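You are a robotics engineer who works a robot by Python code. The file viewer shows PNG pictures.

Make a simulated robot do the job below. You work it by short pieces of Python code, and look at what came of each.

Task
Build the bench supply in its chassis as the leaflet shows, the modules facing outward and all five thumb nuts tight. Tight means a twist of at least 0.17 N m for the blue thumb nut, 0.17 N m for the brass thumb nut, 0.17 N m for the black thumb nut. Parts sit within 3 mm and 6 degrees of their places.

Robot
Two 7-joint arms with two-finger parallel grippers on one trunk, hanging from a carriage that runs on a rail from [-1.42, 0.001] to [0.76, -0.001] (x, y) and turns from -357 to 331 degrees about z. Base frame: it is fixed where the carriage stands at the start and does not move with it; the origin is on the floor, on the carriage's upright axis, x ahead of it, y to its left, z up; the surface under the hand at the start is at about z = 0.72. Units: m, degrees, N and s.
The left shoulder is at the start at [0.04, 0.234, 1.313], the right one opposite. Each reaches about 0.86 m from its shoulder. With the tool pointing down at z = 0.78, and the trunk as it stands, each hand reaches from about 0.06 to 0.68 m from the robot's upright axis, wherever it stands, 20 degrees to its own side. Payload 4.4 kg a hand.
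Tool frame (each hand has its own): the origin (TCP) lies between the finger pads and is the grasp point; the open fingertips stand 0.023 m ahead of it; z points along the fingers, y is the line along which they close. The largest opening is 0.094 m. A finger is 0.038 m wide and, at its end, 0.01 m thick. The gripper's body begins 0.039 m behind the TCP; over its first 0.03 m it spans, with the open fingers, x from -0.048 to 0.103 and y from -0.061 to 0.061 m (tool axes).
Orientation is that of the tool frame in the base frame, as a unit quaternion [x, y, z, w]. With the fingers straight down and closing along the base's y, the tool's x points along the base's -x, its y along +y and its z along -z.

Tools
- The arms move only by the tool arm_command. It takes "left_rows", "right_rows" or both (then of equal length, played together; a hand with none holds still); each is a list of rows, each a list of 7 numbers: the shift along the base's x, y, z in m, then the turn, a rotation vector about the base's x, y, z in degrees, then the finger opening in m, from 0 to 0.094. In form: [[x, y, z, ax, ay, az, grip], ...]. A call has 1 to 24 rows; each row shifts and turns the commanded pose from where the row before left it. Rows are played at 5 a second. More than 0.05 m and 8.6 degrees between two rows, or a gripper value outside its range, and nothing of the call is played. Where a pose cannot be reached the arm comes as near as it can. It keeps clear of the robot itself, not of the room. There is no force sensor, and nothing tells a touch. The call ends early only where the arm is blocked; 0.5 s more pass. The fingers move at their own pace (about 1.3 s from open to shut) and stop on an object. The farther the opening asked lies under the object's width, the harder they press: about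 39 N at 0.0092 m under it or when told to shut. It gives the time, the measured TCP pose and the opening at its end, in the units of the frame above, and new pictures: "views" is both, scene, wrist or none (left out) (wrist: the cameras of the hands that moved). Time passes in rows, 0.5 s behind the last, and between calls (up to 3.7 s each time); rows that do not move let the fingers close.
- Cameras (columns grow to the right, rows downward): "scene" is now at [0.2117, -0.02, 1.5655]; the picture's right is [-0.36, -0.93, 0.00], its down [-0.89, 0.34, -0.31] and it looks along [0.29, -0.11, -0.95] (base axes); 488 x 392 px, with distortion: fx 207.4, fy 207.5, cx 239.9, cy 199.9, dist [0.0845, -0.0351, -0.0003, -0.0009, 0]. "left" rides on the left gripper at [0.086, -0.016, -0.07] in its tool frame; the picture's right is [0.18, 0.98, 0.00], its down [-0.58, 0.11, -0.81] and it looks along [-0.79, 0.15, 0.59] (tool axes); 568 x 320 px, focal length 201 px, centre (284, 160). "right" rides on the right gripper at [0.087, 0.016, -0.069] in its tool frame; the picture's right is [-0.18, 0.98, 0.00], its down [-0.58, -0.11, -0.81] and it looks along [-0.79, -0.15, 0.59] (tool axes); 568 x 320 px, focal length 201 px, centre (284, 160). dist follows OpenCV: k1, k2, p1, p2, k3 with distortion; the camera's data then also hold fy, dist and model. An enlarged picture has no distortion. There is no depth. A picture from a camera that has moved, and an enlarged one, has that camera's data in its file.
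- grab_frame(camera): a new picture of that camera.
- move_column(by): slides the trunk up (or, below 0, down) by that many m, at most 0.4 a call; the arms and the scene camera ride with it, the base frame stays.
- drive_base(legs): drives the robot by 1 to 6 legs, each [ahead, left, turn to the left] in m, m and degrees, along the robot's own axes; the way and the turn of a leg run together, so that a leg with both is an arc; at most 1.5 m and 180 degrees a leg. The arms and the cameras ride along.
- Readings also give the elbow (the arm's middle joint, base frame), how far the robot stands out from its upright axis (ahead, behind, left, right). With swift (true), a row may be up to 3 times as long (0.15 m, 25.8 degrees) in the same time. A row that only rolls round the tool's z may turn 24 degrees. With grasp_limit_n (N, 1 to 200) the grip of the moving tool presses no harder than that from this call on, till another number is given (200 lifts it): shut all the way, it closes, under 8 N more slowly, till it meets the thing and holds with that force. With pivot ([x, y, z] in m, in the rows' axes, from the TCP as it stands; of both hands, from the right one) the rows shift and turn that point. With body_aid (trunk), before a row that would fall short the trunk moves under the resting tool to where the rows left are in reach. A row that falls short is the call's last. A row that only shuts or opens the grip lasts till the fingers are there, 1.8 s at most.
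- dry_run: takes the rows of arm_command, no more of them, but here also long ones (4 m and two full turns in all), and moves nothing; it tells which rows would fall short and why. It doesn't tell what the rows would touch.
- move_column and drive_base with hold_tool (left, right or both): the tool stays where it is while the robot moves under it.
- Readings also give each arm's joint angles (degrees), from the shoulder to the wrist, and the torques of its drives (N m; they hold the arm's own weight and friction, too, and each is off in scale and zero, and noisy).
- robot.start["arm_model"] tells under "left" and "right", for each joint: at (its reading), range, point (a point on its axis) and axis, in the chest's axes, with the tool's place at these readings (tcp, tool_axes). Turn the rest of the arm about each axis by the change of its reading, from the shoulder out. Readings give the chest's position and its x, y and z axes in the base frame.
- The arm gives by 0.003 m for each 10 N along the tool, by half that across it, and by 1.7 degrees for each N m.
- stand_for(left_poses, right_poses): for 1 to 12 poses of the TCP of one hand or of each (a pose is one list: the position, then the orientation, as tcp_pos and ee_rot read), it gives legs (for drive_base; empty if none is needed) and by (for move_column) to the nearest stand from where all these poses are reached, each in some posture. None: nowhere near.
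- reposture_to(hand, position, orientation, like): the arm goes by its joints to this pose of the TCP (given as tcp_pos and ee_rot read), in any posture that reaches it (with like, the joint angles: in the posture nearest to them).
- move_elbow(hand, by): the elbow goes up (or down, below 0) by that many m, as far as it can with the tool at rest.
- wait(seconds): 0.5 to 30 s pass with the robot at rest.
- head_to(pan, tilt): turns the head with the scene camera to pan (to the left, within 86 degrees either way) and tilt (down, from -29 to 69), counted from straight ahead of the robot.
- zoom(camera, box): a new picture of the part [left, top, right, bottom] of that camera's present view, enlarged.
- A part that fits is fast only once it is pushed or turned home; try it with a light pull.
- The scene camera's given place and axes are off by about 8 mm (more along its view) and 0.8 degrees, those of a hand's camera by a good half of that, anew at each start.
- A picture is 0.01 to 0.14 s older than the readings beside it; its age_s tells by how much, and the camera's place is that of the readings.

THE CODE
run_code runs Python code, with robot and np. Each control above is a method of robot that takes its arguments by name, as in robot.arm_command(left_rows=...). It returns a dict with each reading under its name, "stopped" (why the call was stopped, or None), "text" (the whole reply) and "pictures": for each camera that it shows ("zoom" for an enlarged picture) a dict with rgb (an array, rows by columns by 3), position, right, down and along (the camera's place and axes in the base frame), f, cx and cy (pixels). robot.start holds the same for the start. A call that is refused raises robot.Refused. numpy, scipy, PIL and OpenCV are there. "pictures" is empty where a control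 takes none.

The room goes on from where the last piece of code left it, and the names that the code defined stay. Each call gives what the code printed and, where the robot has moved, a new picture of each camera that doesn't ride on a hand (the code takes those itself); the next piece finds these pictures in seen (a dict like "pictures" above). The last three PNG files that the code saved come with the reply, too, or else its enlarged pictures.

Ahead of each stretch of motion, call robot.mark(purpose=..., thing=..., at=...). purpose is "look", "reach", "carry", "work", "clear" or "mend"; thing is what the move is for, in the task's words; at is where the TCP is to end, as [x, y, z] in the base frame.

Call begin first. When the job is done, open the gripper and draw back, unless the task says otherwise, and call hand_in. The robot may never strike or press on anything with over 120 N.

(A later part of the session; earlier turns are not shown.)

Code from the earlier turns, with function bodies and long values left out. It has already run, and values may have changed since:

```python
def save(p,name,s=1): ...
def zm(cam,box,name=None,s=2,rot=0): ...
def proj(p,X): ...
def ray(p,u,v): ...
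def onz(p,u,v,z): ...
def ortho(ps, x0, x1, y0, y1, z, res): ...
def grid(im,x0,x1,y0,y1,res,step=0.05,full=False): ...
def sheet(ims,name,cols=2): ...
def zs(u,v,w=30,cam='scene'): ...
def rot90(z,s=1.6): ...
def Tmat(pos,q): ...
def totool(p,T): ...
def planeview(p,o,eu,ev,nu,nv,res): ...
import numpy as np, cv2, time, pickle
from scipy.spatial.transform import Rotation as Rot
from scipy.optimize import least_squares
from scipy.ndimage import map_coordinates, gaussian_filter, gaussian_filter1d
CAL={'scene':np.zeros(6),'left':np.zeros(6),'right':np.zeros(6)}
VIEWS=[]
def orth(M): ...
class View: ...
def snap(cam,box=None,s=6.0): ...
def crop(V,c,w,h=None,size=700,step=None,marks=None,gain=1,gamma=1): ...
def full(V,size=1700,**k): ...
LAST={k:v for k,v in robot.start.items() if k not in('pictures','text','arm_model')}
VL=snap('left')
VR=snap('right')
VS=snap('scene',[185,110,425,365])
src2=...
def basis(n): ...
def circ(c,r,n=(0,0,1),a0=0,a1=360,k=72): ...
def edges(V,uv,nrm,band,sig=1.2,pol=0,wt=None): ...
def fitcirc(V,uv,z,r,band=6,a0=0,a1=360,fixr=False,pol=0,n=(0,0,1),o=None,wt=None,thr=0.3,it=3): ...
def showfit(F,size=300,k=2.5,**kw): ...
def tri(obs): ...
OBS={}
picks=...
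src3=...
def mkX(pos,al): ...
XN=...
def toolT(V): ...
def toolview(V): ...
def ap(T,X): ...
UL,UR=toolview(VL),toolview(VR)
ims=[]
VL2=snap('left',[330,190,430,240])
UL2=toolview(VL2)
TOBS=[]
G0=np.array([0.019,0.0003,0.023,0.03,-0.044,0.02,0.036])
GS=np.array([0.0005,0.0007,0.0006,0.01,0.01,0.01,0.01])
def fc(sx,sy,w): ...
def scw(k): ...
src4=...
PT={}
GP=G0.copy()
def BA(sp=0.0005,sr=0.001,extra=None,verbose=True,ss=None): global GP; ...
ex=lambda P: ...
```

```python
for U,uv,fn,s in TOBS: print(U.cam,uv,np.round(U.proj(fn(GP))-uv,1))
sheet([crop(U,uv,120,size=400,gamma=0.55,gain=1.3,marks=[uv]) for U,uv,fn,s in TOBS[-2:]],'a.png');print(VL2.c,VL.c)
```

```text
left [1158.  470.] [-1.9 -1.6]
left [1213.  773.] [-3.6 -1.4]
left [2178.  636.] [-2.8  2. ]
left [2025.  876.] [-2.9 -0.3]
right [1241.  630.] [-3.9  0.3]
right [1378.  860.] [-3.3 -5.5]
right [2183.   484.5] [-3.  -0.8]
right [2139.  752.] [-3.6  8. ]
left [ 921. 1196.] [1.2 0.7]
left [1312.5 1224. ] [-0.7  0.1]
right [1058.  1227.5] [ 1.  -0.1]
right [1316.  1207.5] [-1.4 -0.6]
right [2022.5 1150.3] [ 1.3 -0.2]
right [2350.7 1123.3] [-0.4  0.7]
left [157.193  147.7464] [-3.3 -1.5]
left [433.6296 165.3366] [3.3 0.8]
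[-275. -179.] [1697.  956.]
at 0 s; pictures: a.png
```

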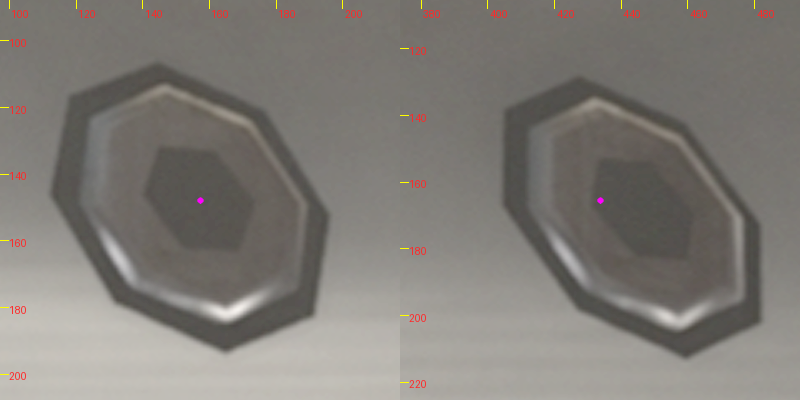

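```python
TOBS[-1]=(UL2,np.array([446.5,168.]),scw(3),0.7);TOBS[-2]=(UL2,np.array([156.7,147.2]),scw(2),0.7)
BA(extra=ex,verbose=2)
for U,uv,fn,s in TOBS: print(U.cam,uv,np.round(U.proj(fn(GP))-uv,1))
src5=r'''
AM=robot.start['arm_model']
def fk(h,q,full=False):
    m=AM[h];R=np.eye(3);t=np.zeros(3);pts=[];axs=[]
    for a,p,q0,qi in zip(m['axis'],m['point'],m['at'],q):
        a=np.array(a)/np.linalg.norm(a);p=np.array(p);pts.append(R@p+t);axs.append(R@a)
        Ri=Rot.from_rotvec(a*np.radians(qi-q0)).as_matrix();t=R@(p-Ri@p)+t;R=R@Ri
    P=R@np.array(m['tcp'])+t;Rt=R@orth(np.array(m['tool_axes']).T)
    return (P,Rt,np.array(pts),np.array(axs)) if full else (P,Rt)
def chest(S=None):
    S=S or LAST;T=np.eye(4);T[:3,:3]=orth(np.array(S['chest axes']).T);T[:3,3]=S['chest position'];return T
def mkchest(x,yaw,z):
    T=np.eye(4);T[:3,:3]=Rot.from_euler('z',yaw,degrees=True).as_matrix();T[:3,3]=[x,0,z];return T
def ik(h,pos,R,q0=None,C=None,it=120):
    C=chest() if C is None else C;q=np.array(LAST[h+'_joint angles'] if q0 is None else q0,float);rg=np.array(AM[h]['range'])
    pos=C[:3,:3].T@(np.asarray(pos)-C[:3,3]);R=C[:3,:3].T@R
    for i in range(it):
        P,Rt,pts,axs=fk(h,q,True);e=np.concatenate([pos-P,0.3*Rot.from_matrix(R@Rt.T).as_rotvec()])
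        if np.linalg.norm(e)<1e-5:break
        e=e*min(1,0.05/np.linalg.norm(e));J=np.concatenate([np.cross(axs,P-pts).T,0.3*axs.T]);w=np.ones(7)
        for _ in range(3):
            Jw=J*w;dq=np.degrees(w*(Jw.T@np.linalg.solve(Jw@Jw.T+1e-4*np.eye(6),e)));bad=((q+dq<rg[:,0])|(q+dq>rg[:,1]))&(w>0)
            if not bad.any():break
            w[bad]=0
        q=np.clip(q+dq,rg[:,0],rg[:,1])
    return q,np.linalg.norm(e)
def Rz(a): return Rot.from_euler('z',a,degrees=True).as_matrix()
def Rv(ax,a): ax=np.array(ax,float);return Rot.from_rotvec(ax/np.linalg.norm(ax)*np.radians(a)).as_matrix()
RD=np.diag([-1.,1,-1])
def down(yaw): return Rz(yaw)@RD
'''
exec(src5)
for C,nm in((mkchest(0,0,1.3124),'start'),(mkchest(0,0,1.21),'low'),(mkchest(0.08,0,1.26),'x.08'),(mkchest(0.12,0,1.31),'x.12')):
    print(nm)
    for h,p in(('right',[0.611,-0.384,0.74]),('right',[0.387,-0.078,0.75]),('right',[0.21,-0.11,0.76]),('left',[0.65,-0.116,0.74]),('left',[0.387,-0.078,0.75]),('left',[0.21,-0.11,0.76])):
        q,e=ik(h,p,down(0),C=C);print('  ',h,p,np.round(q),round(e,4))
```

```text
cost 46.6 dof 52 px 0.19 tool 0.73
scene [ -1.46  -2.94 -11.43   4.89   1.6    0.5 ] [4.12 3.83 2.54 4.47 4.58 2.03]
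left [2.14 3.57 1.54 5.16 6.82 1.37] [0.19 0.64 1.44 2.77 1.37 0.71]
right [-2.76  4.64 -7.95 -8.98  5.88 -1.39] [0.19 0.65 1.55 2.62 1.41 0.73]
G [ 0.0183  0.0004  0.0234  0.0268 -0.0472  0.0213  0.0388]
0 left [ 0.41 -0.09 -0.54  0.57  0.24  0.07] 0.4
1 right [-0.43  0.08  0.5   0.13 -0.21  0.58] 0.4
2 scene [ 0.02  0.01  0.04 -0.04 -0.05 -0.01] 0.4
steel [ 0.6063 -0.3839  0.7275] [1.9 0.8 2. ] 3
rubber [ 0.5938 -0.3118  0.7408] [1.8 0.6 1.9] 3
spD [ 0.6451 -0.1183  0.728 ] [2.  0.7 2. ] 2
brB [ 0.5564 -0.0829  0.7405] [1.7 0.7 1.9] 2
brA [ 0.4795 -0.0972  0.7404] [1.5 0.6 1.9] 2
bkA [ 0.5242 -0.0242  0.7401] [1.6 0.8 2. ] 3
bkB [0.6003 0.0084 0.7402] [1.9 0.9 2. ] 2
spC [ 0.4884 -0.0132  0.7396] [1.5 0.8 2. ] 2
spB [ 0.4703 -0.1479  0.7396] [1.5 0.7 2. ] 2
spA [ 0.4783 -0.3396  0.7397] [1.5 0.6 2. ] 2
left [1158.  470.] [-0.5  0.4]
left [1213.  773.] [ 0.  -0.3]
left [2178.  636.] [-0.8 -0.4]
left [2025.  876.] [ 0.9 -0.9]
right [1241.  630.] [-0.8  0.2]
right [1378.  860.] [-1.1 -5.2]
right [2183.   484.5] [ 0.1 -1. ]
right [2139.  752.] [-1.1  7.9]
left [ 921. 1196.] [-0.1  0.1]
left [1312.5 1224. ] [0.1 0. ]
right [1058.  1227.5] [0.2 0.5]
right [1316.  1207.5] [-0.  -0.4]
right [2022.5 1150.3] [-0.2 -0.3]
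right [2350.7 1123.3] [0.1 0.1]
left [156.7 147.2] [0.2 0.1]
left [446.5 168. ] [-0.2 -0.1]
start
   right [0.611, -0.384, 0.74] [ 43.  18. -29.  27.  35. -65.  -5.] 0.0212
   right [0.387, -0.078, 0.75] [ 13.  12. -45.  87.  17. -88.  43.] 0.0
   right [0.21, -0.11, 0.76] [-11.  22. -45. 112.   7. -89.  49.] 0.0
   left [0.65, -0.116, 0.74] [ 45. -12. -54.  35.  28. -66.  41.] 0.05
   left [0.387, -0.078, 0.75] [ 32.  -0. -75.  68.  31. -79.  66.] 0.0
   left [0.21, -0.11, 0.76] [ 21.   1. -87.  88.  21. -88.  86.] 0.0
low
   right [0.611, -0.384, 0.74] [ 42.  25. -30.  48.  38. -82.   3.] 0.0
   right [0.387, -0.078, 0.75] [  16.   15.  -45.  104.   23. -104.   48.] 0.0
   right [0.21, -0.11, 0.76] [  -7.   24.  -48.  130.   11. -106.   55.] 0.0
   left [0.65, -0.116, 0.74] [ 56. -18. -57.  23.  38. -70.  39.] 0.05
   left [0.387, -0.078, 0.75] [ 36.   3. -73.  86.  35. -95.  72.] 0.0
   left [0.21, -0.11, 0.76] [  25.    2.  -85.  104.   26. -104.   91.] 0.0
x.08
   right [0.611, -0.384, 0.74] [ 27.  30. -28.  65.  38. -81.   8.] 0.0
   right [0.387, -0.078, 0.75] [  4.  17. -47. 108.  15. -98.  50.] 0.0
   right [0.21, -0.11, 0.76] [-21.  25. -49. 127.  -0. -95.  53.] 0.0
   left [0.65, -0.116, 0.74] [  61.  -18. -115.   25.   91.  -57.   49.] 0.0294
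   left [0.387, -0.078, 0.75] [ 28.   5. -79.  90.  29. -91.  78.] 0.0
   left [0.21, -0.11, 0.76] [ 18.   2. -93. 102.  18. -99.  96.] 0.0
x.12
   right [0.611, -0.384, 0.74] [ 21.  30. -27.  64.  37. -75.   8.] 0.0
   right [0.387, -0.078, 0.75] [ -2.  17. -47. 103.  10. -90.  49.] 0.0
   right [0.21, -0.11, 0.76] [-28.  24. -47. 119.  -6. -84.  52.] 0.0
   left [0.65, -0.116, 0.74] [ 44. -16. -66.  29.  36. -65.  47.] 0.0314
   left [0.387, -0.078, 0.75] [ 24.   5. -82.  86.  24. -85.  79.] 0.0
   left [0.21, -0.11, 0.76] [ 13.   2. -96.  95.  13. -92.  97.] 0.0
at 0 s; pictures: none, as the robot has not moved
```

```python
a=crop(VL,(1570,572),110,size=550);b=crop(VR,(2855,615),130,size=550)
X,_=tri([(VL,np.array([1570,577.])),(VR,np.array([2855,622.]))]);print(X,_)
dl=VL.ray([1570,577])[1];dr=VR.ray([2855,622])[1];n=np.cross(dl,dr);print(n/np.linalg.norm(n))
c=crop(VL,(480,290),260,size=550);d=crop(VR,(1892,660),200,size=550)
e=crop(VL,(1005,315),330,size=550);f=crop(VR,(2430,540),330,size=550)
sheet([a,b,c,d,e,f],'a.png',3)
for V in(VL,VR,VS):
    F=fitcirc(V,V.proj(PT['rubber']),PT['rubber'][2],0.03,band=8);print('rubber',F['c'],F['r'],F['res'])
    F=fitcirc(V,V.proj(PT['bkA']),PT['bkA'][2],0.0125,band=6);print('bk',F['c'],F['r'],F['res'])
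    F=fitcirc(V,V.proj(PT['brB']),PT['brB'][2],0.0125,band=6);print('br',F['c'],F['r'],F['res'])
```

```text
[ 0.6448 -0.0437  0.7288] [array([-0.5,  1.5]), array([ 0.6, -1.7])]
[ 0.7914 -0.2114  0.5735]
rubber [ 0.5939 -0.3118  0.7408] 0.030042651586666587 0.19162272818869516
bk [ 0.5241 -0.0242  0.7401] 0.012318847174948995 0.32467085789918476
br [ 0.5563 -0.0829  0.7405] 0.01231747572659318 0.27942921635999746
rubber [ 0.5937 -0.3118  0.7408] 0.02996619741768166 0.17206374135103672
bk [ 0.5242 -0.0243  0.7401] 0.01228504682999545 0.23259053887081987
br [ 0.5563 -0.0829  0.7405] 0.012257752018956061 0.21464715978532817
rubber [ 0.593  -0.3112  0.7408] 0.030806665263636727 0.4472788502722705
bk [ 0.5224 -0.0243  0.7401] 0.013497082403436493 0.5830546491348231
br [ 0.5561 -0.0799  0.7405] 0.015391507132557037 0.4589654013293549
at 0 s; pictures: a.png
```

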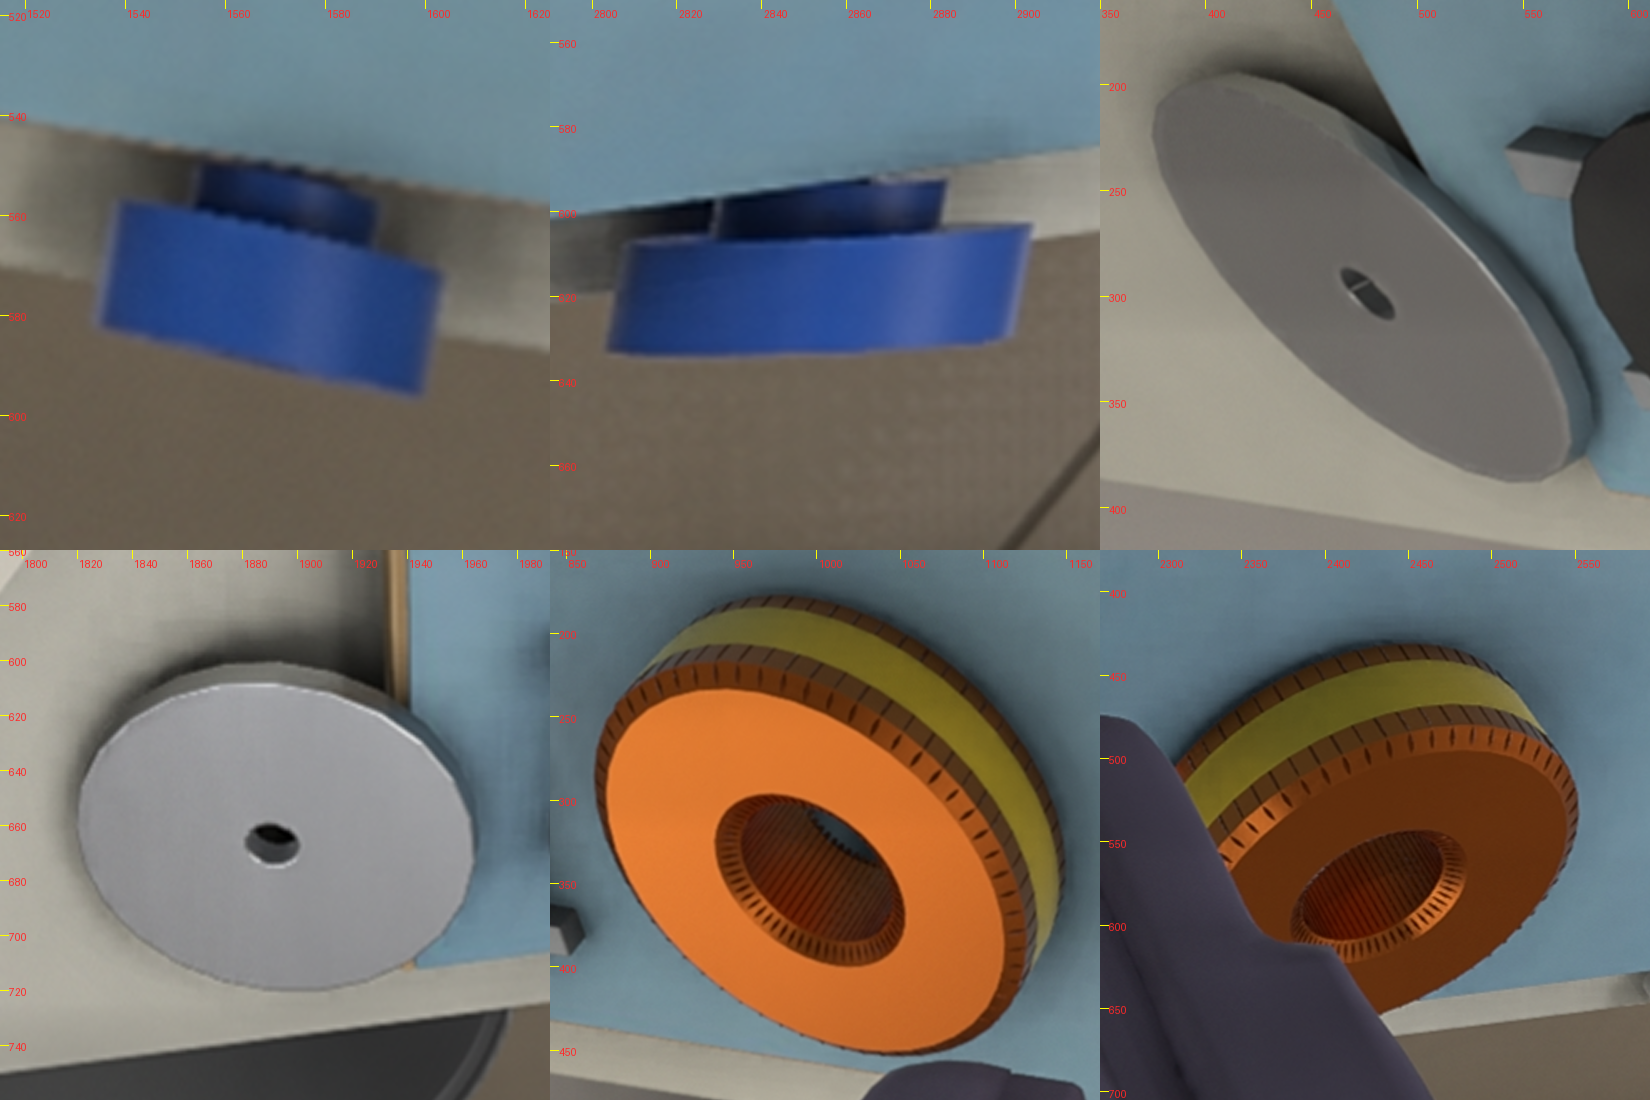

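```python
src6=r'''
def fitmodel(model,x0,views,bands=(8,5,3,3),thr=0.25,prior=None,sig=1.2,fs=0.7):
    # model(x,V) -> points (N,3), tangents (N,3), optional polarity ; x in mm / mrad
    x=np.array(x0,float)
    for bd in bands:
        D=[]
        for V in views:
            o=model(x,V);P,T=o[:2];q=V.proj(P);t=V.proj(P+1e-4*T)-q;N=np.stack([t[:,1],-t[:,0]],1);N/=np.linalg.norm(N,axis=1,keepdims=True)+1e-12
            e,m=edges(V,q,N,bd,sig=sig);k=m>max(0.15,thr*np.percentile(m,70))
            if len(o)>2:k&=o[2]
            D.append((V,e,N,k))
        def f(x):
            r=[((V.proj(model(x,V)[0])-e)*N).sum(1)[k] for V,e,N,k in D]
            if prior is not None:r.append(np.array(prior(x)))
            return np.concatenate(r)
        so=least_squares(f,x,loss='cauchy',f_scale=max(fs,bd/5));x=so.x
    return x,np.median(np.abs(so.fun)),D
def showm(model,x,V,size=500,k=1.3,**kw):
    o=model(x,V);q=V.proj(o[0]);q=q[o[2]] if len(o)>2 else q
    c=(q.max(0)+q.min(0))/2;return crop(V,c,k*np.ptp(q,axis=0).max(),size=size,marks=[q],**kw)
def mcirc(c,r,n,a0=0,a1=360,k=72):
    P=circ(c,r,n,a0,a1,k);return P,np.cross(n,P-c)/r
def nrm2(a,b): n=np.array([a*1e-3,b*1e-3,1]);return n/np.linalg.norm(n)
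def mdisc(x,V): return mcirc(x[:3]*1e-3,x[3]*1e-3,nrm2(x[4],x[5]))
'''
exec(src6)
x,res,D=fitmodel(mdisc,[*(PT['steel']*1e3),27.5,0,-250],[VL,VR,VS],bands=(6,4,3));print(x,res);steelx=x
ims=[showm(mdisc,x,V) for V in(VL,VR,VS)]
X,_=tri([(VL,np.array([998,340.])),(VR,np.array([2434,581.])),(VS,np.array([386,343.]))]);print(X,_)
def mtor(x,V):
    a=mcirc(x[:3]*1e-3,x[3]*1e-3,[0,0,1]);b=mcirc(x[:3]*1e-3,x[4]*1e-3,[0,0,1],k=36);return np.vstack([a[0],b[0]]),np.vstack([a[1],b[1]])
x,res,D=fitmodel(mtor,[*(X*1e3),30,13.5],[VL,VS],bands=(6,4,3));print(x,res);torx=x
ims+=[showm(mtor,x,V) for V in(VL,VR,VS)]
sheet(ims,'a.png',3)
k=1357/1400
bl=VS.onz(np.array([627,355])*k,0.716);br=VS.onz(np.array([903,884])*k,0.716);print(bl,br)
print('top left',VS.onp(np.array([970,63])*k,bl,[1,0,0]),'top right',VS.onp(np.array([1385,750])*k,br,[1,0,0]))
print('mat',[VS.onz(np.array(p)*k,0.7275) for p in[(393,1298),(948,1050),(545,253)]])
fl=0.7305
for nm,p in dict(fl=(182,625),bl=(387,549),fr=(309,980),br=(531,888),stud=(317,661),post1=(301,776),post2=(400,737),s1=(330,829),s2=(413,796),s3=(369,929),s4=(453,893)).items():print(nm,VS.onz(np.array(p)*k,fl))
```

```text
[ 606.1453 -383.6375  727.8243   27.0577  -10.114  -273.0544] 0.2958626498305549
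[ 0.5736 -0.2163  0.7601] [array([-1.,  8.]), array([-2.9,  2.3]), array([-0.2,  4. ])]
[ 574.0032 -216.2672  760.5679   31.3739   15.0031] 0.11843980954410588
[ 0.5318 -0.3928  0.716 ] [ 0.1096 -0.3949  0.716 ]
top left [ 0.5318 -0.5461  0.981 ] top right [ 0.1096 -0.5368  0.9683]
mat [array([0.0115, 0.0148, 0.7275]), array([ 0.0114, -0.3657,  0.7275]), array([ 0.6309, -0.3662,  0.7275])]
fl [ 0.4489 -0.0029  0.7305]
bl [ 0.4489 -0.1586  0.7305]
fr [ 0.1972 -0.0023  0.7305]
br [ 0.1975 -0.1589  0.7305]
stud [ 0.3905 -0.0822  0.7305]
post1 [ 0.3204 -0.0436  0.7305]
post2 [ 0.3206 -0.1161  0.7305]
s1 [ 0.2806 -0.0492  0.7305]
s2 [ 0.2807 -0.1092  0.7305]
s3 [ 0.2122 -0.0499  0.7305]
s4 [ 0.2132 -0.1097  0.7305]
at 0 s; pictures: a.png
```

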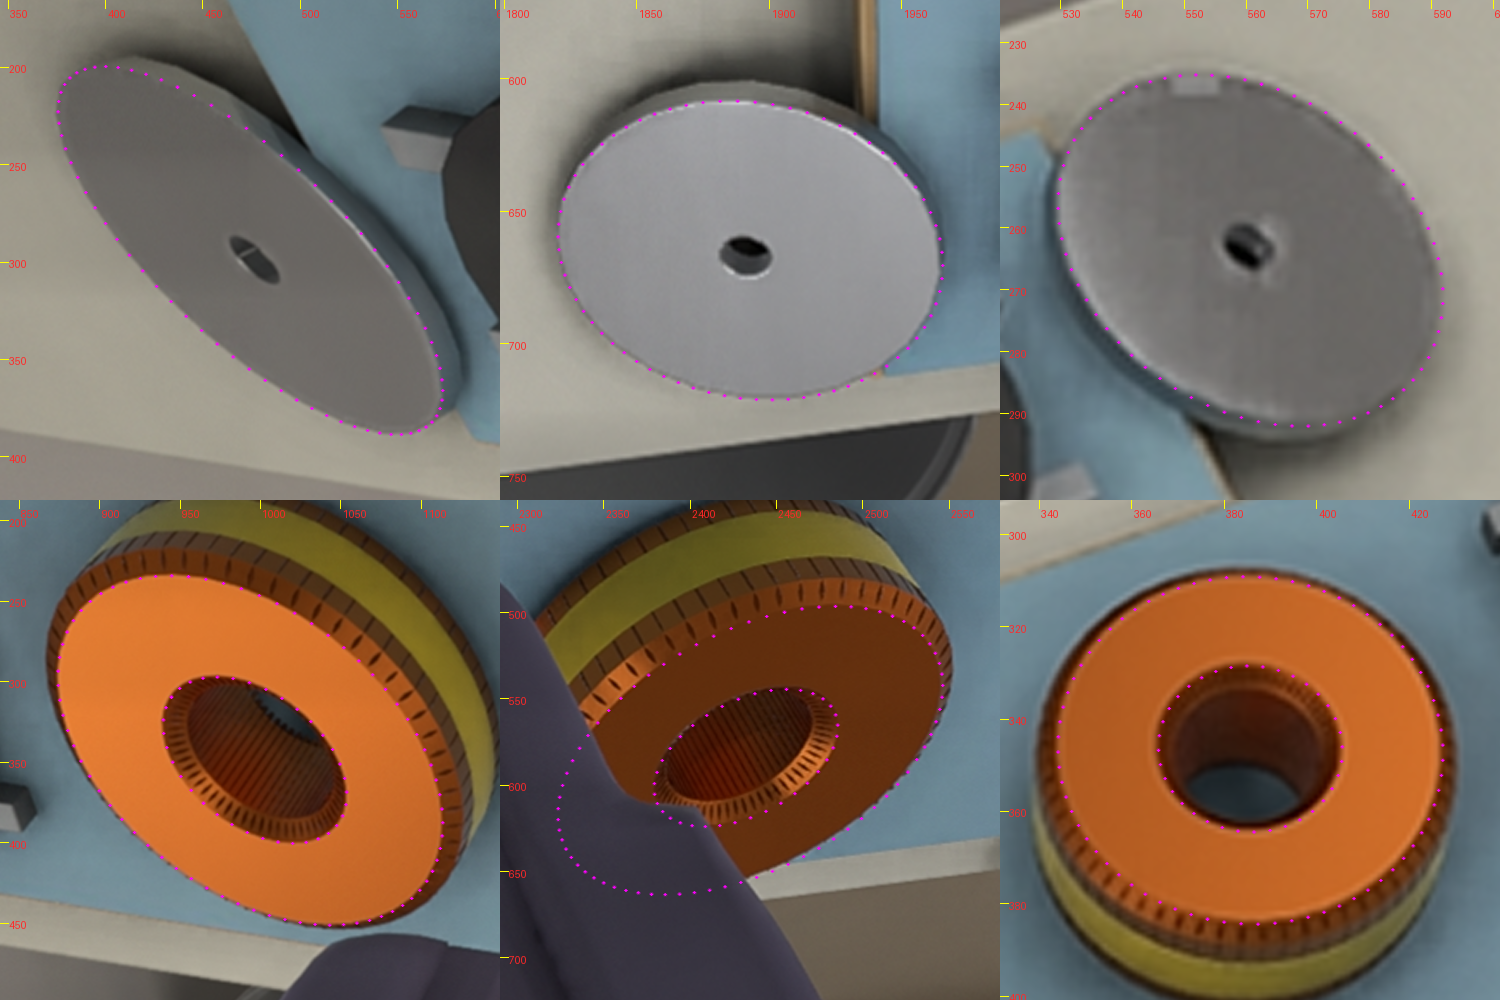

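```python
src7=r'''
from scipy.spatial.transform import Slerp
def rd(h,S=None):
    S=S or LAST;return Tmat(S[h+'_tcp_pos'],S[h+'_ee_rot'])
LOG=[]
def upd(r):
    for k,v in r.items():
        if k not in('pictures','text'):LAST[k]=v
    LOG.append(dict(LAST))
def plan(h,wps,n=None,win=2.0):
    # wps: dicts/tuples (pos,R,grip,speed) ; speed: fraction of the row limit
    T=EST[h];P=[T[:3,3]];Rs=[T[:3,:3]];G=[GRIP[h]];t=[0.]
    for w in wps:
        w=tuple(w)+(None,)*(4-len(w));p=P[-1] if w[0] is None else np.array(w[0],float);R=Rs[-1] if w[1] is None else w[1];g=G[-1] if w[2] is None else w[2];sp=w[3] or 0.8
        a=np.degrees(Rot.from_matrix(R@Rs[-1].T).magnitude());d=np.linalg.norm(p-P[-1])
        t.append(t[-1]+max(d/(0.048*sp),a/(8.4*min(1,sp*1.25)),abs(g-G[-1])/0.02,0.3));P.append(p);Rs.append(R);G.append(g)
    t=np.array(t);N=int(np.ceil(t[-1]+win-1e-6)) if n is None else n
    t=t*(N-win)/t[-1];S=Slerp(t,Rot.from_matrix(Rs));P=np.array(P);out=[]
    for i in range(N+1):
        s=np.clip(i-np.linspace(0,win,21),0,t[-1])
        out.append((np.array([np.interp(s,t,P[:,k]).mean() for k in range(3)]),S(s).mean().as_matrix(),np.interp(s,t,G).mean()))
    return out
def torows(o):
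    return [[*map(float,b[0]-a[0]),*map(float,np.degrees(Rot.from_matrix(b[1]@a[1].T).as_rotvec())),float(np.clip(b[2],0,0.094))] for a,b in zip(o[:-1],o[1:])]
def status(r,hs=('left','right')):
    print('t=%.1f'%r['time'],'stopped:',r['stopped'])
    for h in hs:
        T=rd(h);E=EST[h]
        print(' ',h,T[:3,3],'d(mm)',np.round((T[:3,3]-E[:3,3])*1e3,1),'d(deg)',np.round(np.degrees(Rot.from_matrix(T[:3,:3]@E[:3,:3].T).as_rotvec()),1),'w',r[h+'_width'],'q',np.round(r[h+'_joint angles']),'tq',r[h+'_joint torques'],'elb',np.round(r[h+'_elbow'],2))
def play(rows,quiet=False,**kw):
    n=len(next(iter(rows.values())));k=int(np.ceil(n/24));cuts=np.round(np.linspace(0,n,k+1)).astype(int)
    for a,b in zip(cuts[:-1],cuts[1:]):
        r=robot.arm_command(**{h+'_rows':v[a:b] for h,v in rows.items()},**kw);upd(r)
        for h,v in rows.items():
            for w in v[a:b]:
                EST[h][:3,3]+=w[:3];EST[h][:3,:3]=Rot.from_rotvec(np.radians(w[3:6])).as_matrix()@EST[h][:3,:3];GRIP[h]=w[6]
        if r['stopped']:
            print(r['text']);status(r,rows.keys())
            for h in rows:EST[h]=rd(h)
            raise RuntimeError('stopped')
    if not quiet:status(r,rows.keys())
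    return r
def go(left=None,right=None,dry=False,win=2.0,**kw):
    W={h:w for h,w in(('left',left),('right',right)) if w is not None}
    n=max(len(plan(h,w,win=win))-1 for h,w in W.items());rows={h:torows(plan(h,w,n,win)) for h,w in W.items()}
    if dry:
        if n>24:
            rows={h:torows([o for i,o in enumerate(plan(h,w,n,win)) if i%2==0 or i==n]) for h,w in W.items()}
        r=robot.dry_run(**{h+'_rows':v for h,v in rows.items()});print(n,'rows;',r['text']);return r
    return play(rows,**kw)
def grip(h,w,lim=None,n=1):
    return play({h:[[0,0,0,0,0,0,w]]*n},**({} if lim is None else {'grasp_limit_n':lim}))
def mark(p,t,at): robot.mark(purpose=p,thing=t,at=[round(float(v),4) for v in at])
'''
exec(src7)
EST={'left':Tmat([0.4472,-0.038,1.04],[0,1,0,0]),'right':Tmat([0.3893,-0.4153,0.9988],[0,1,0,0])};GRIP={'left':0.094,'right':0.094}
r=go(left=[([0.24,0.125,0.93],down(-90))],right=[([0.474,-0.30,0.87],down(90),0.08)],dry=True)
print(r.keys())
print(robot.stand_for(right_poses=[[0.606,-0.384,0.75,*Rot.from_matrix(Rv([1,0,0],15)@down(90)).as_quat()],[0.39,-0.08,0.75,*Rot.from_matrix(down(90)).as_quat()],[0.645,-0.044,0.735,*Rot.from_matrix(Rv([0,1,0],54)@down(0)).as_quat()]])['text'])
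for x in(0.12,0.2,0.25,0.3):
  for z in(1.31,1.22):
    C=mkchest(x,0,z)
    print(x,z,[ (np.round(q),round(e,3)) for q,e in [ik('right',[0.645,-0.044,0.735],Rv([0,1,0],54)@down(0),C=C),ik('right',[0.39,-0.08,0.79],down(0),C=C)]])
```

```text
13 rows; every row is in reach
dict_keys(['stopped', 'text', 'every row is in reach', 'pictures'])
legs: [[0.3759, -0.0003, 0.0]]
by: -0.1
0.12 1.31 [(array([  40.,   -4.,  -40.,   34.,   45., -110.,   27.]), np.float64(0.05)), (array([ -1.,  18., -48., 110.,  12., -96.,  50.]), np.float64(0.0))]
0.12 1.22 [(array([  58.,   -6.,  -90.,   17.,   99., -106.,   25.]), np.float64(0.046)), (array([   4.,   19.,  -49.,  124.,   17., -111.,   56.]), np.float64(0.0))]
0.2 1.31 [(array([  36.,   -5.,  -42.,   34.,   46., -110.,   28.]), np.float64(0.05)), (array([-11.,  20., -50., 118.,   4., -95.,  53.]), np.float64(0.0))]
0.2 1.22 [(array([  47.,   -2.,  -64.,   33.,   74., -113.,   34.]), np.float64(0.0)), (array([  -6.,   21.,  -53.,  132.,    8., -111.,   59.]), np.float64(0.0))]
0.25 1.31 [(array([  41.,  -10.,  -54.,   16.,   57., -103.,   23.]), np.float64(0.006)), (array([-18.,  21., -51., 121.,  -1., -94.,  54.]), np.float64(0.0))]
0.25 1.22 [(array([  40.,    5.,  -63.,   54.,   76., -114.,   47.]), np.float64(0.0)), (array([ -13.,   22.,  -56.,  136.,    1., -110.,   59.]), np.float64(0.0))]
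0.3 1.31 [(array([  31.,   -0.,  -55.,   42.,   60., -108.,   36.]), np.float64(0.0)), (array([-25.,  22., -53., 123.,  -7., -91.,  55.]), np.float64(0.0))]
0.3 1.22 [(array([  33.,   10.,  -62.,   68.,   76., -114.,   55.]), np.float64(0.0)), (array([ -20.,   23.,  -59.,  138.,   -6., -108.,   60.]), np.float64(0.0))]
at 0 s; pictures: scene
```

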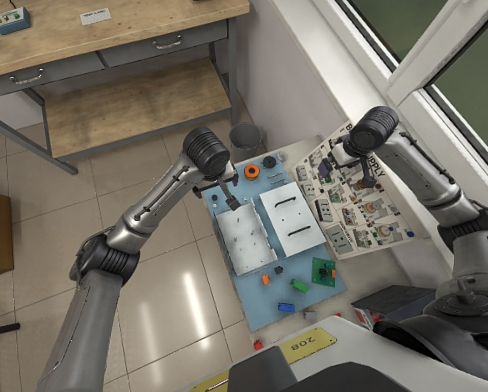

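```python
src8=r'''
def follow(fn,hold=(),**kw):
    C0=chest();r=fn(**kw);upd(r);D=chest()@np.linalg.inv(C0)
    for h in EST:
        if h not in hold: EST[h]=D@EST[h]
    status(r);print('  base',r['robot x, y, heading'],r['chest position']);return r
'''
exec(src8)
mark('reach','black rubber washer',[0.594,-0.30,0.86])
r=go(left=[([0.22,0.125,0.93],down(-90))],right=[([0.454,-0.30,0.86],down(90),0.08)])
V3=snap('right');V4=snap('left');V5=snap('scene',[185,110,425,365])
for V in(V3,V4):print(toolT(V)[:3,3],EST[V.cam][:3,3],np.degrees(Rot.from_matrix(toolT(V)[:3,:3]@EST[V.cam][:3,:3].T).as_rotvec()))
print(V5.p0,VS.p0,LAST['chest position'])
full(V3).save('a.png');full(V4).save('b.png');full(V5,1400).save('c.png')
```

```text
t=3.1 stopped: None
  left [0.2197 0.1249 0.9298] d(mm) [-0.3 -0.1 -0.2] d(deg) [-0.2  0.   0. ] w 0.094 q [  54.   38. -106.  139.   43.  -88.   16.] tq [10.55, 0.77, 4.41, 5.08, 0.21, -0.32, -0.32] elb [0.29 0.44 1.12]
  right [ 0.4545 -0.2987  0.861 ] d(mm) [0.5 1.3 1. ] d(deg) [-0.2 -0.   0.3] w 0.0812 q [ 26.  44. -46.  97.  48. -86. -53.] tq [13.39, 8.93, 6.01, 6.23, -0.07, -0.29, 0.11] elb [ 0.19 -0.48  1.07]
[ 0.4552 -0.2986  0.8601] [ 0.454 -0.3    0.86 ] [-0.0762  0.1879  0.2732]
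[0.2194 0.1252 0.9312] [0.22  0.125 0.93 ] [-0.2661  0.0539  0.0598]
[ 0.2118 -0.02    1.5652] [ 0.2117 -0.02    1.5655] [-0.0012, 0.0002, 1.3121]
at 3 s; pictures: scene, a.png, b.png, c.png
```

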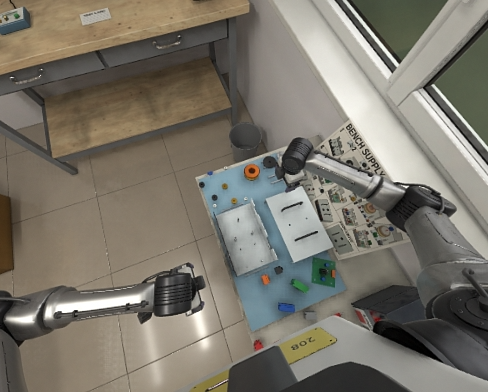

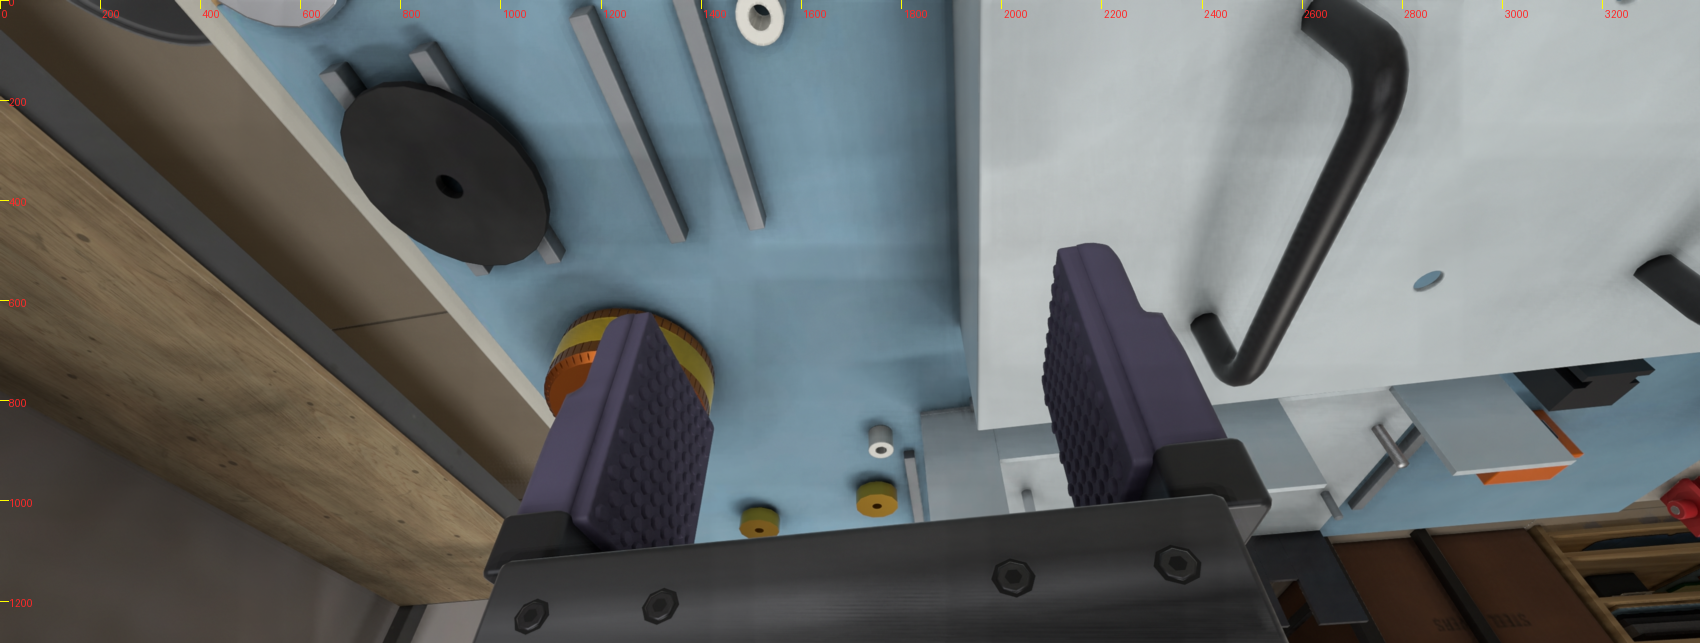

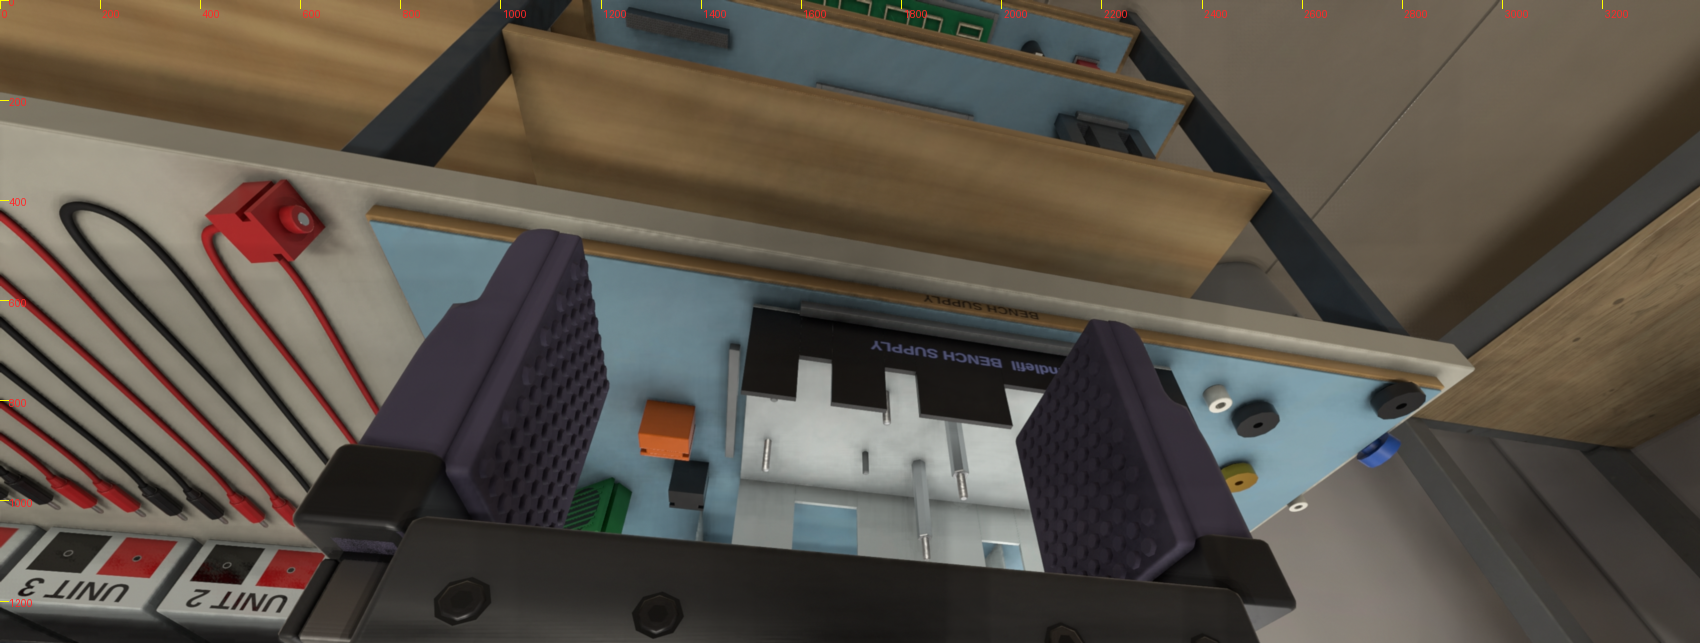

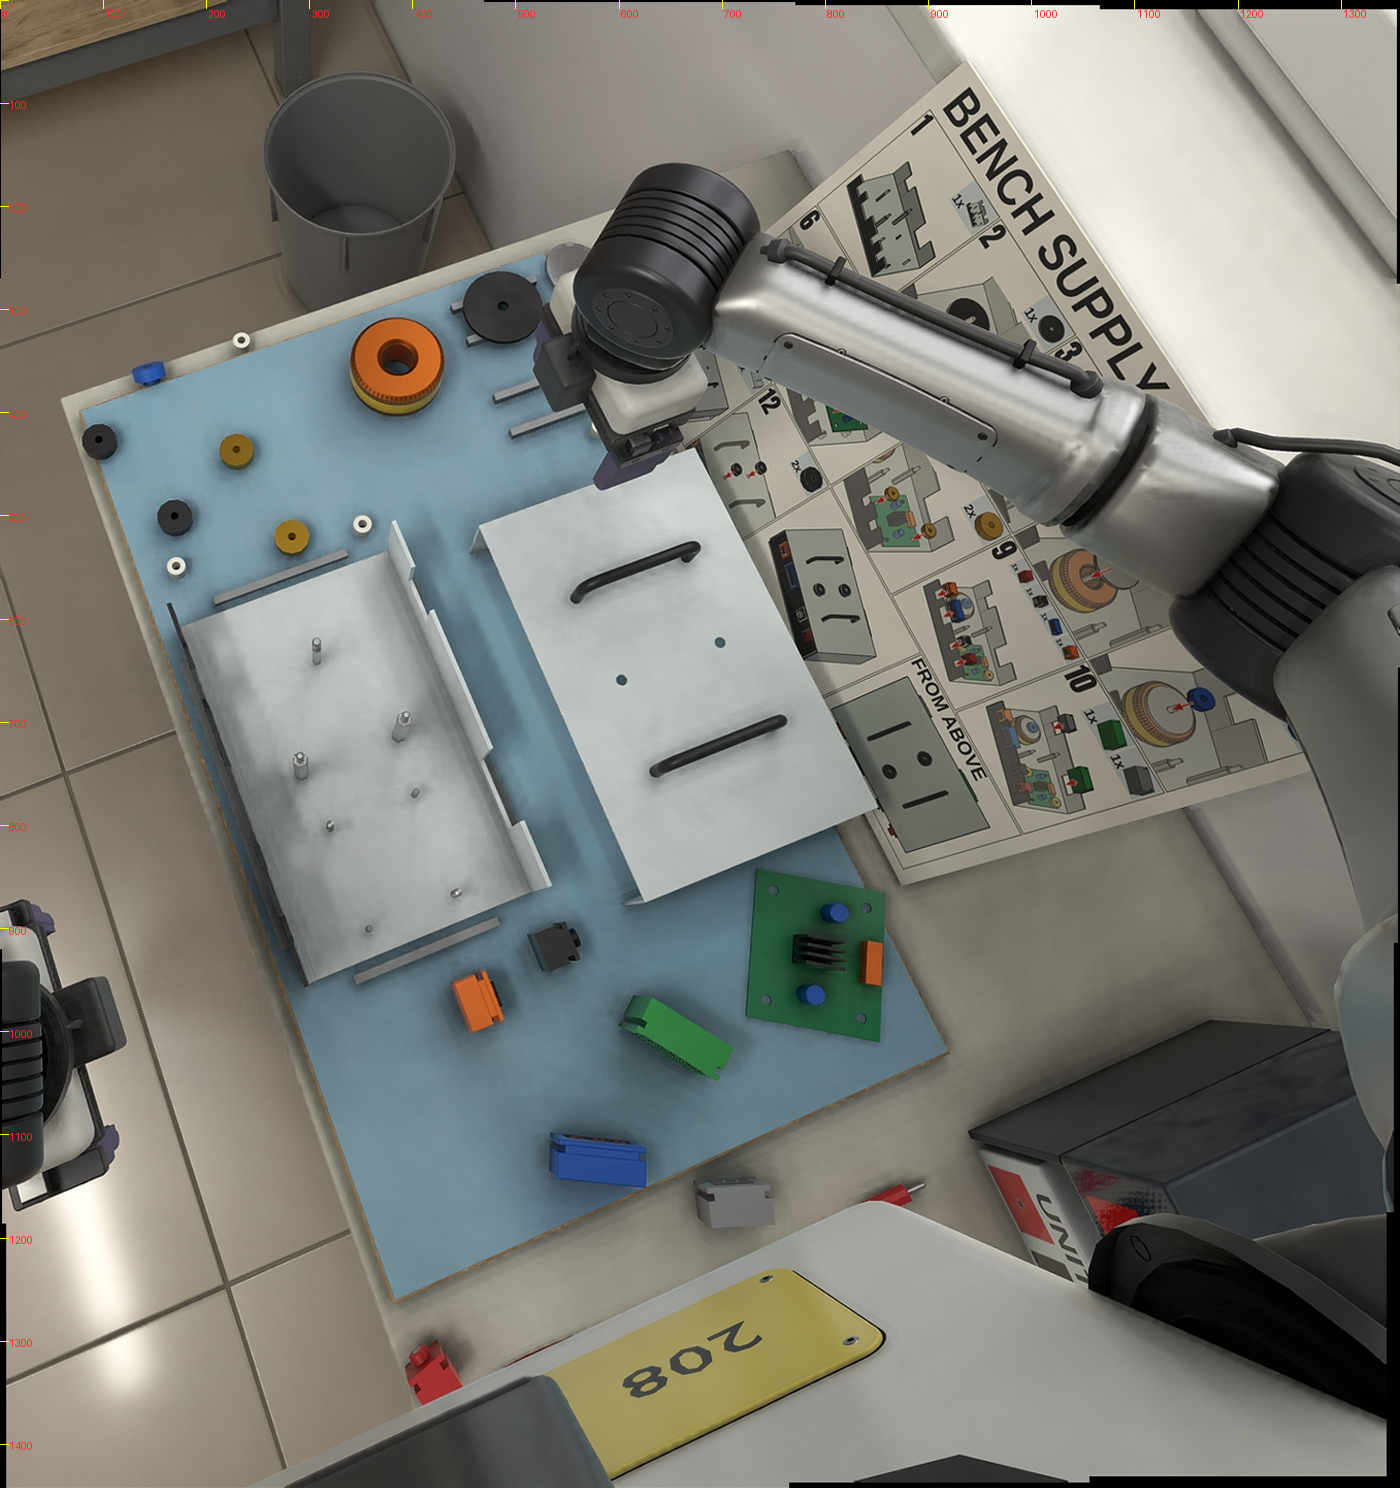

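```python
RAD={'rubber':(0.004,1),'spA':(0.0064,-1),'spB':(0.0064,-1),'spC':(0.0064,-1),'spD':(0.0064,-1),'brA':(0.00275,1),'brB':(0.00275,1),'bkA':(0.00275,1),'bkB':(0.00275,1)}
def addobs(V,names,shift=None,band=6,show=True,ims=None):
    ims=[] if ims is None else ims
    for n in names:
        r,pol=RAD[n];uv=V.proj(PT[n])+(0 if shift is None else np.array(shift))
        try:F=fitcirc(V,uv,PT[n][2],r,band=band,pol=pol)
        except Exception as e: print(n,'failed');continue
        ok=F['res']<0.35 and abs(F['r']-r)<0.0005
        print(V.id,n,np.round(F['uv']-uv,1),round(F['r'],4),round(F['res'],2),'' if ok else 'REJ');ims.append(showfit(F,200,gamma=0.7))
        if ok:OBS[n]=[o for o in OBS[n] if o[0] is not V]+[(V,F['uv'])]
    return ims
ims=addobs(V5,['rubber','spB','spC','spD','brA','brB','bkA','bkB'],band=4)
addobs(V3,['rubber','spB','brA','brB'],ims=ims,band=5);addobs(V4,['spC','spD','bkA','bkB','brB'],ims=ims,band=5)
sheet(ims,'a.png',8)
sheet([crop(V4,(1750,900),600,450,size=1000),crop(V3,(2750,850),600,450,size=800)],'b.png')
crop(V5,(360,760),360,size=1000).save('c.png')
```

```text
6 rubber [ 0.1 -0. ] 0.0041 0.02 
6 spB [-0.1  0.2] 0.0065 0.03 
6 spC [ 0.1 -0.2] 0.0064 0.02 
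6 spD [0.  0.2] 0.0065 0.03 
6 brA [-0.   0.2] 0.0027 0.06 
6 brB [ 0.2 -0.2] 0.0026 0.06 
6 bkA [ 0.1 -0.1] 0.0026 0.03 
6 bkB [ 0.5 -0.2] 0.0026 0.02 
4 rubber [-0.4  1.5] 0.0045 0.86 REJ
4 spB [3.1 0.1] 0.0064 0.68 REJ
4 brA [1.1 0.5] 0.0031 0.48 REJ
4 brB [-1.3  2.5] 0.0023 0.4 REJ
5 spC [-4.5 -0.4] 0.0057 0.67 REJ
5 spD [-2.8  1.1] 0.0064 0.59 REJ
5 bkA [0.9 3.4] 0.0025 0.59 REJ
5 bkB [1.8 3.4] 0.0029 0.49 REJ
5 brB [-7.1  3.4] 0.0019 0.26 REJ
at 3 s; pictures: a.png, b.png, c.png
```

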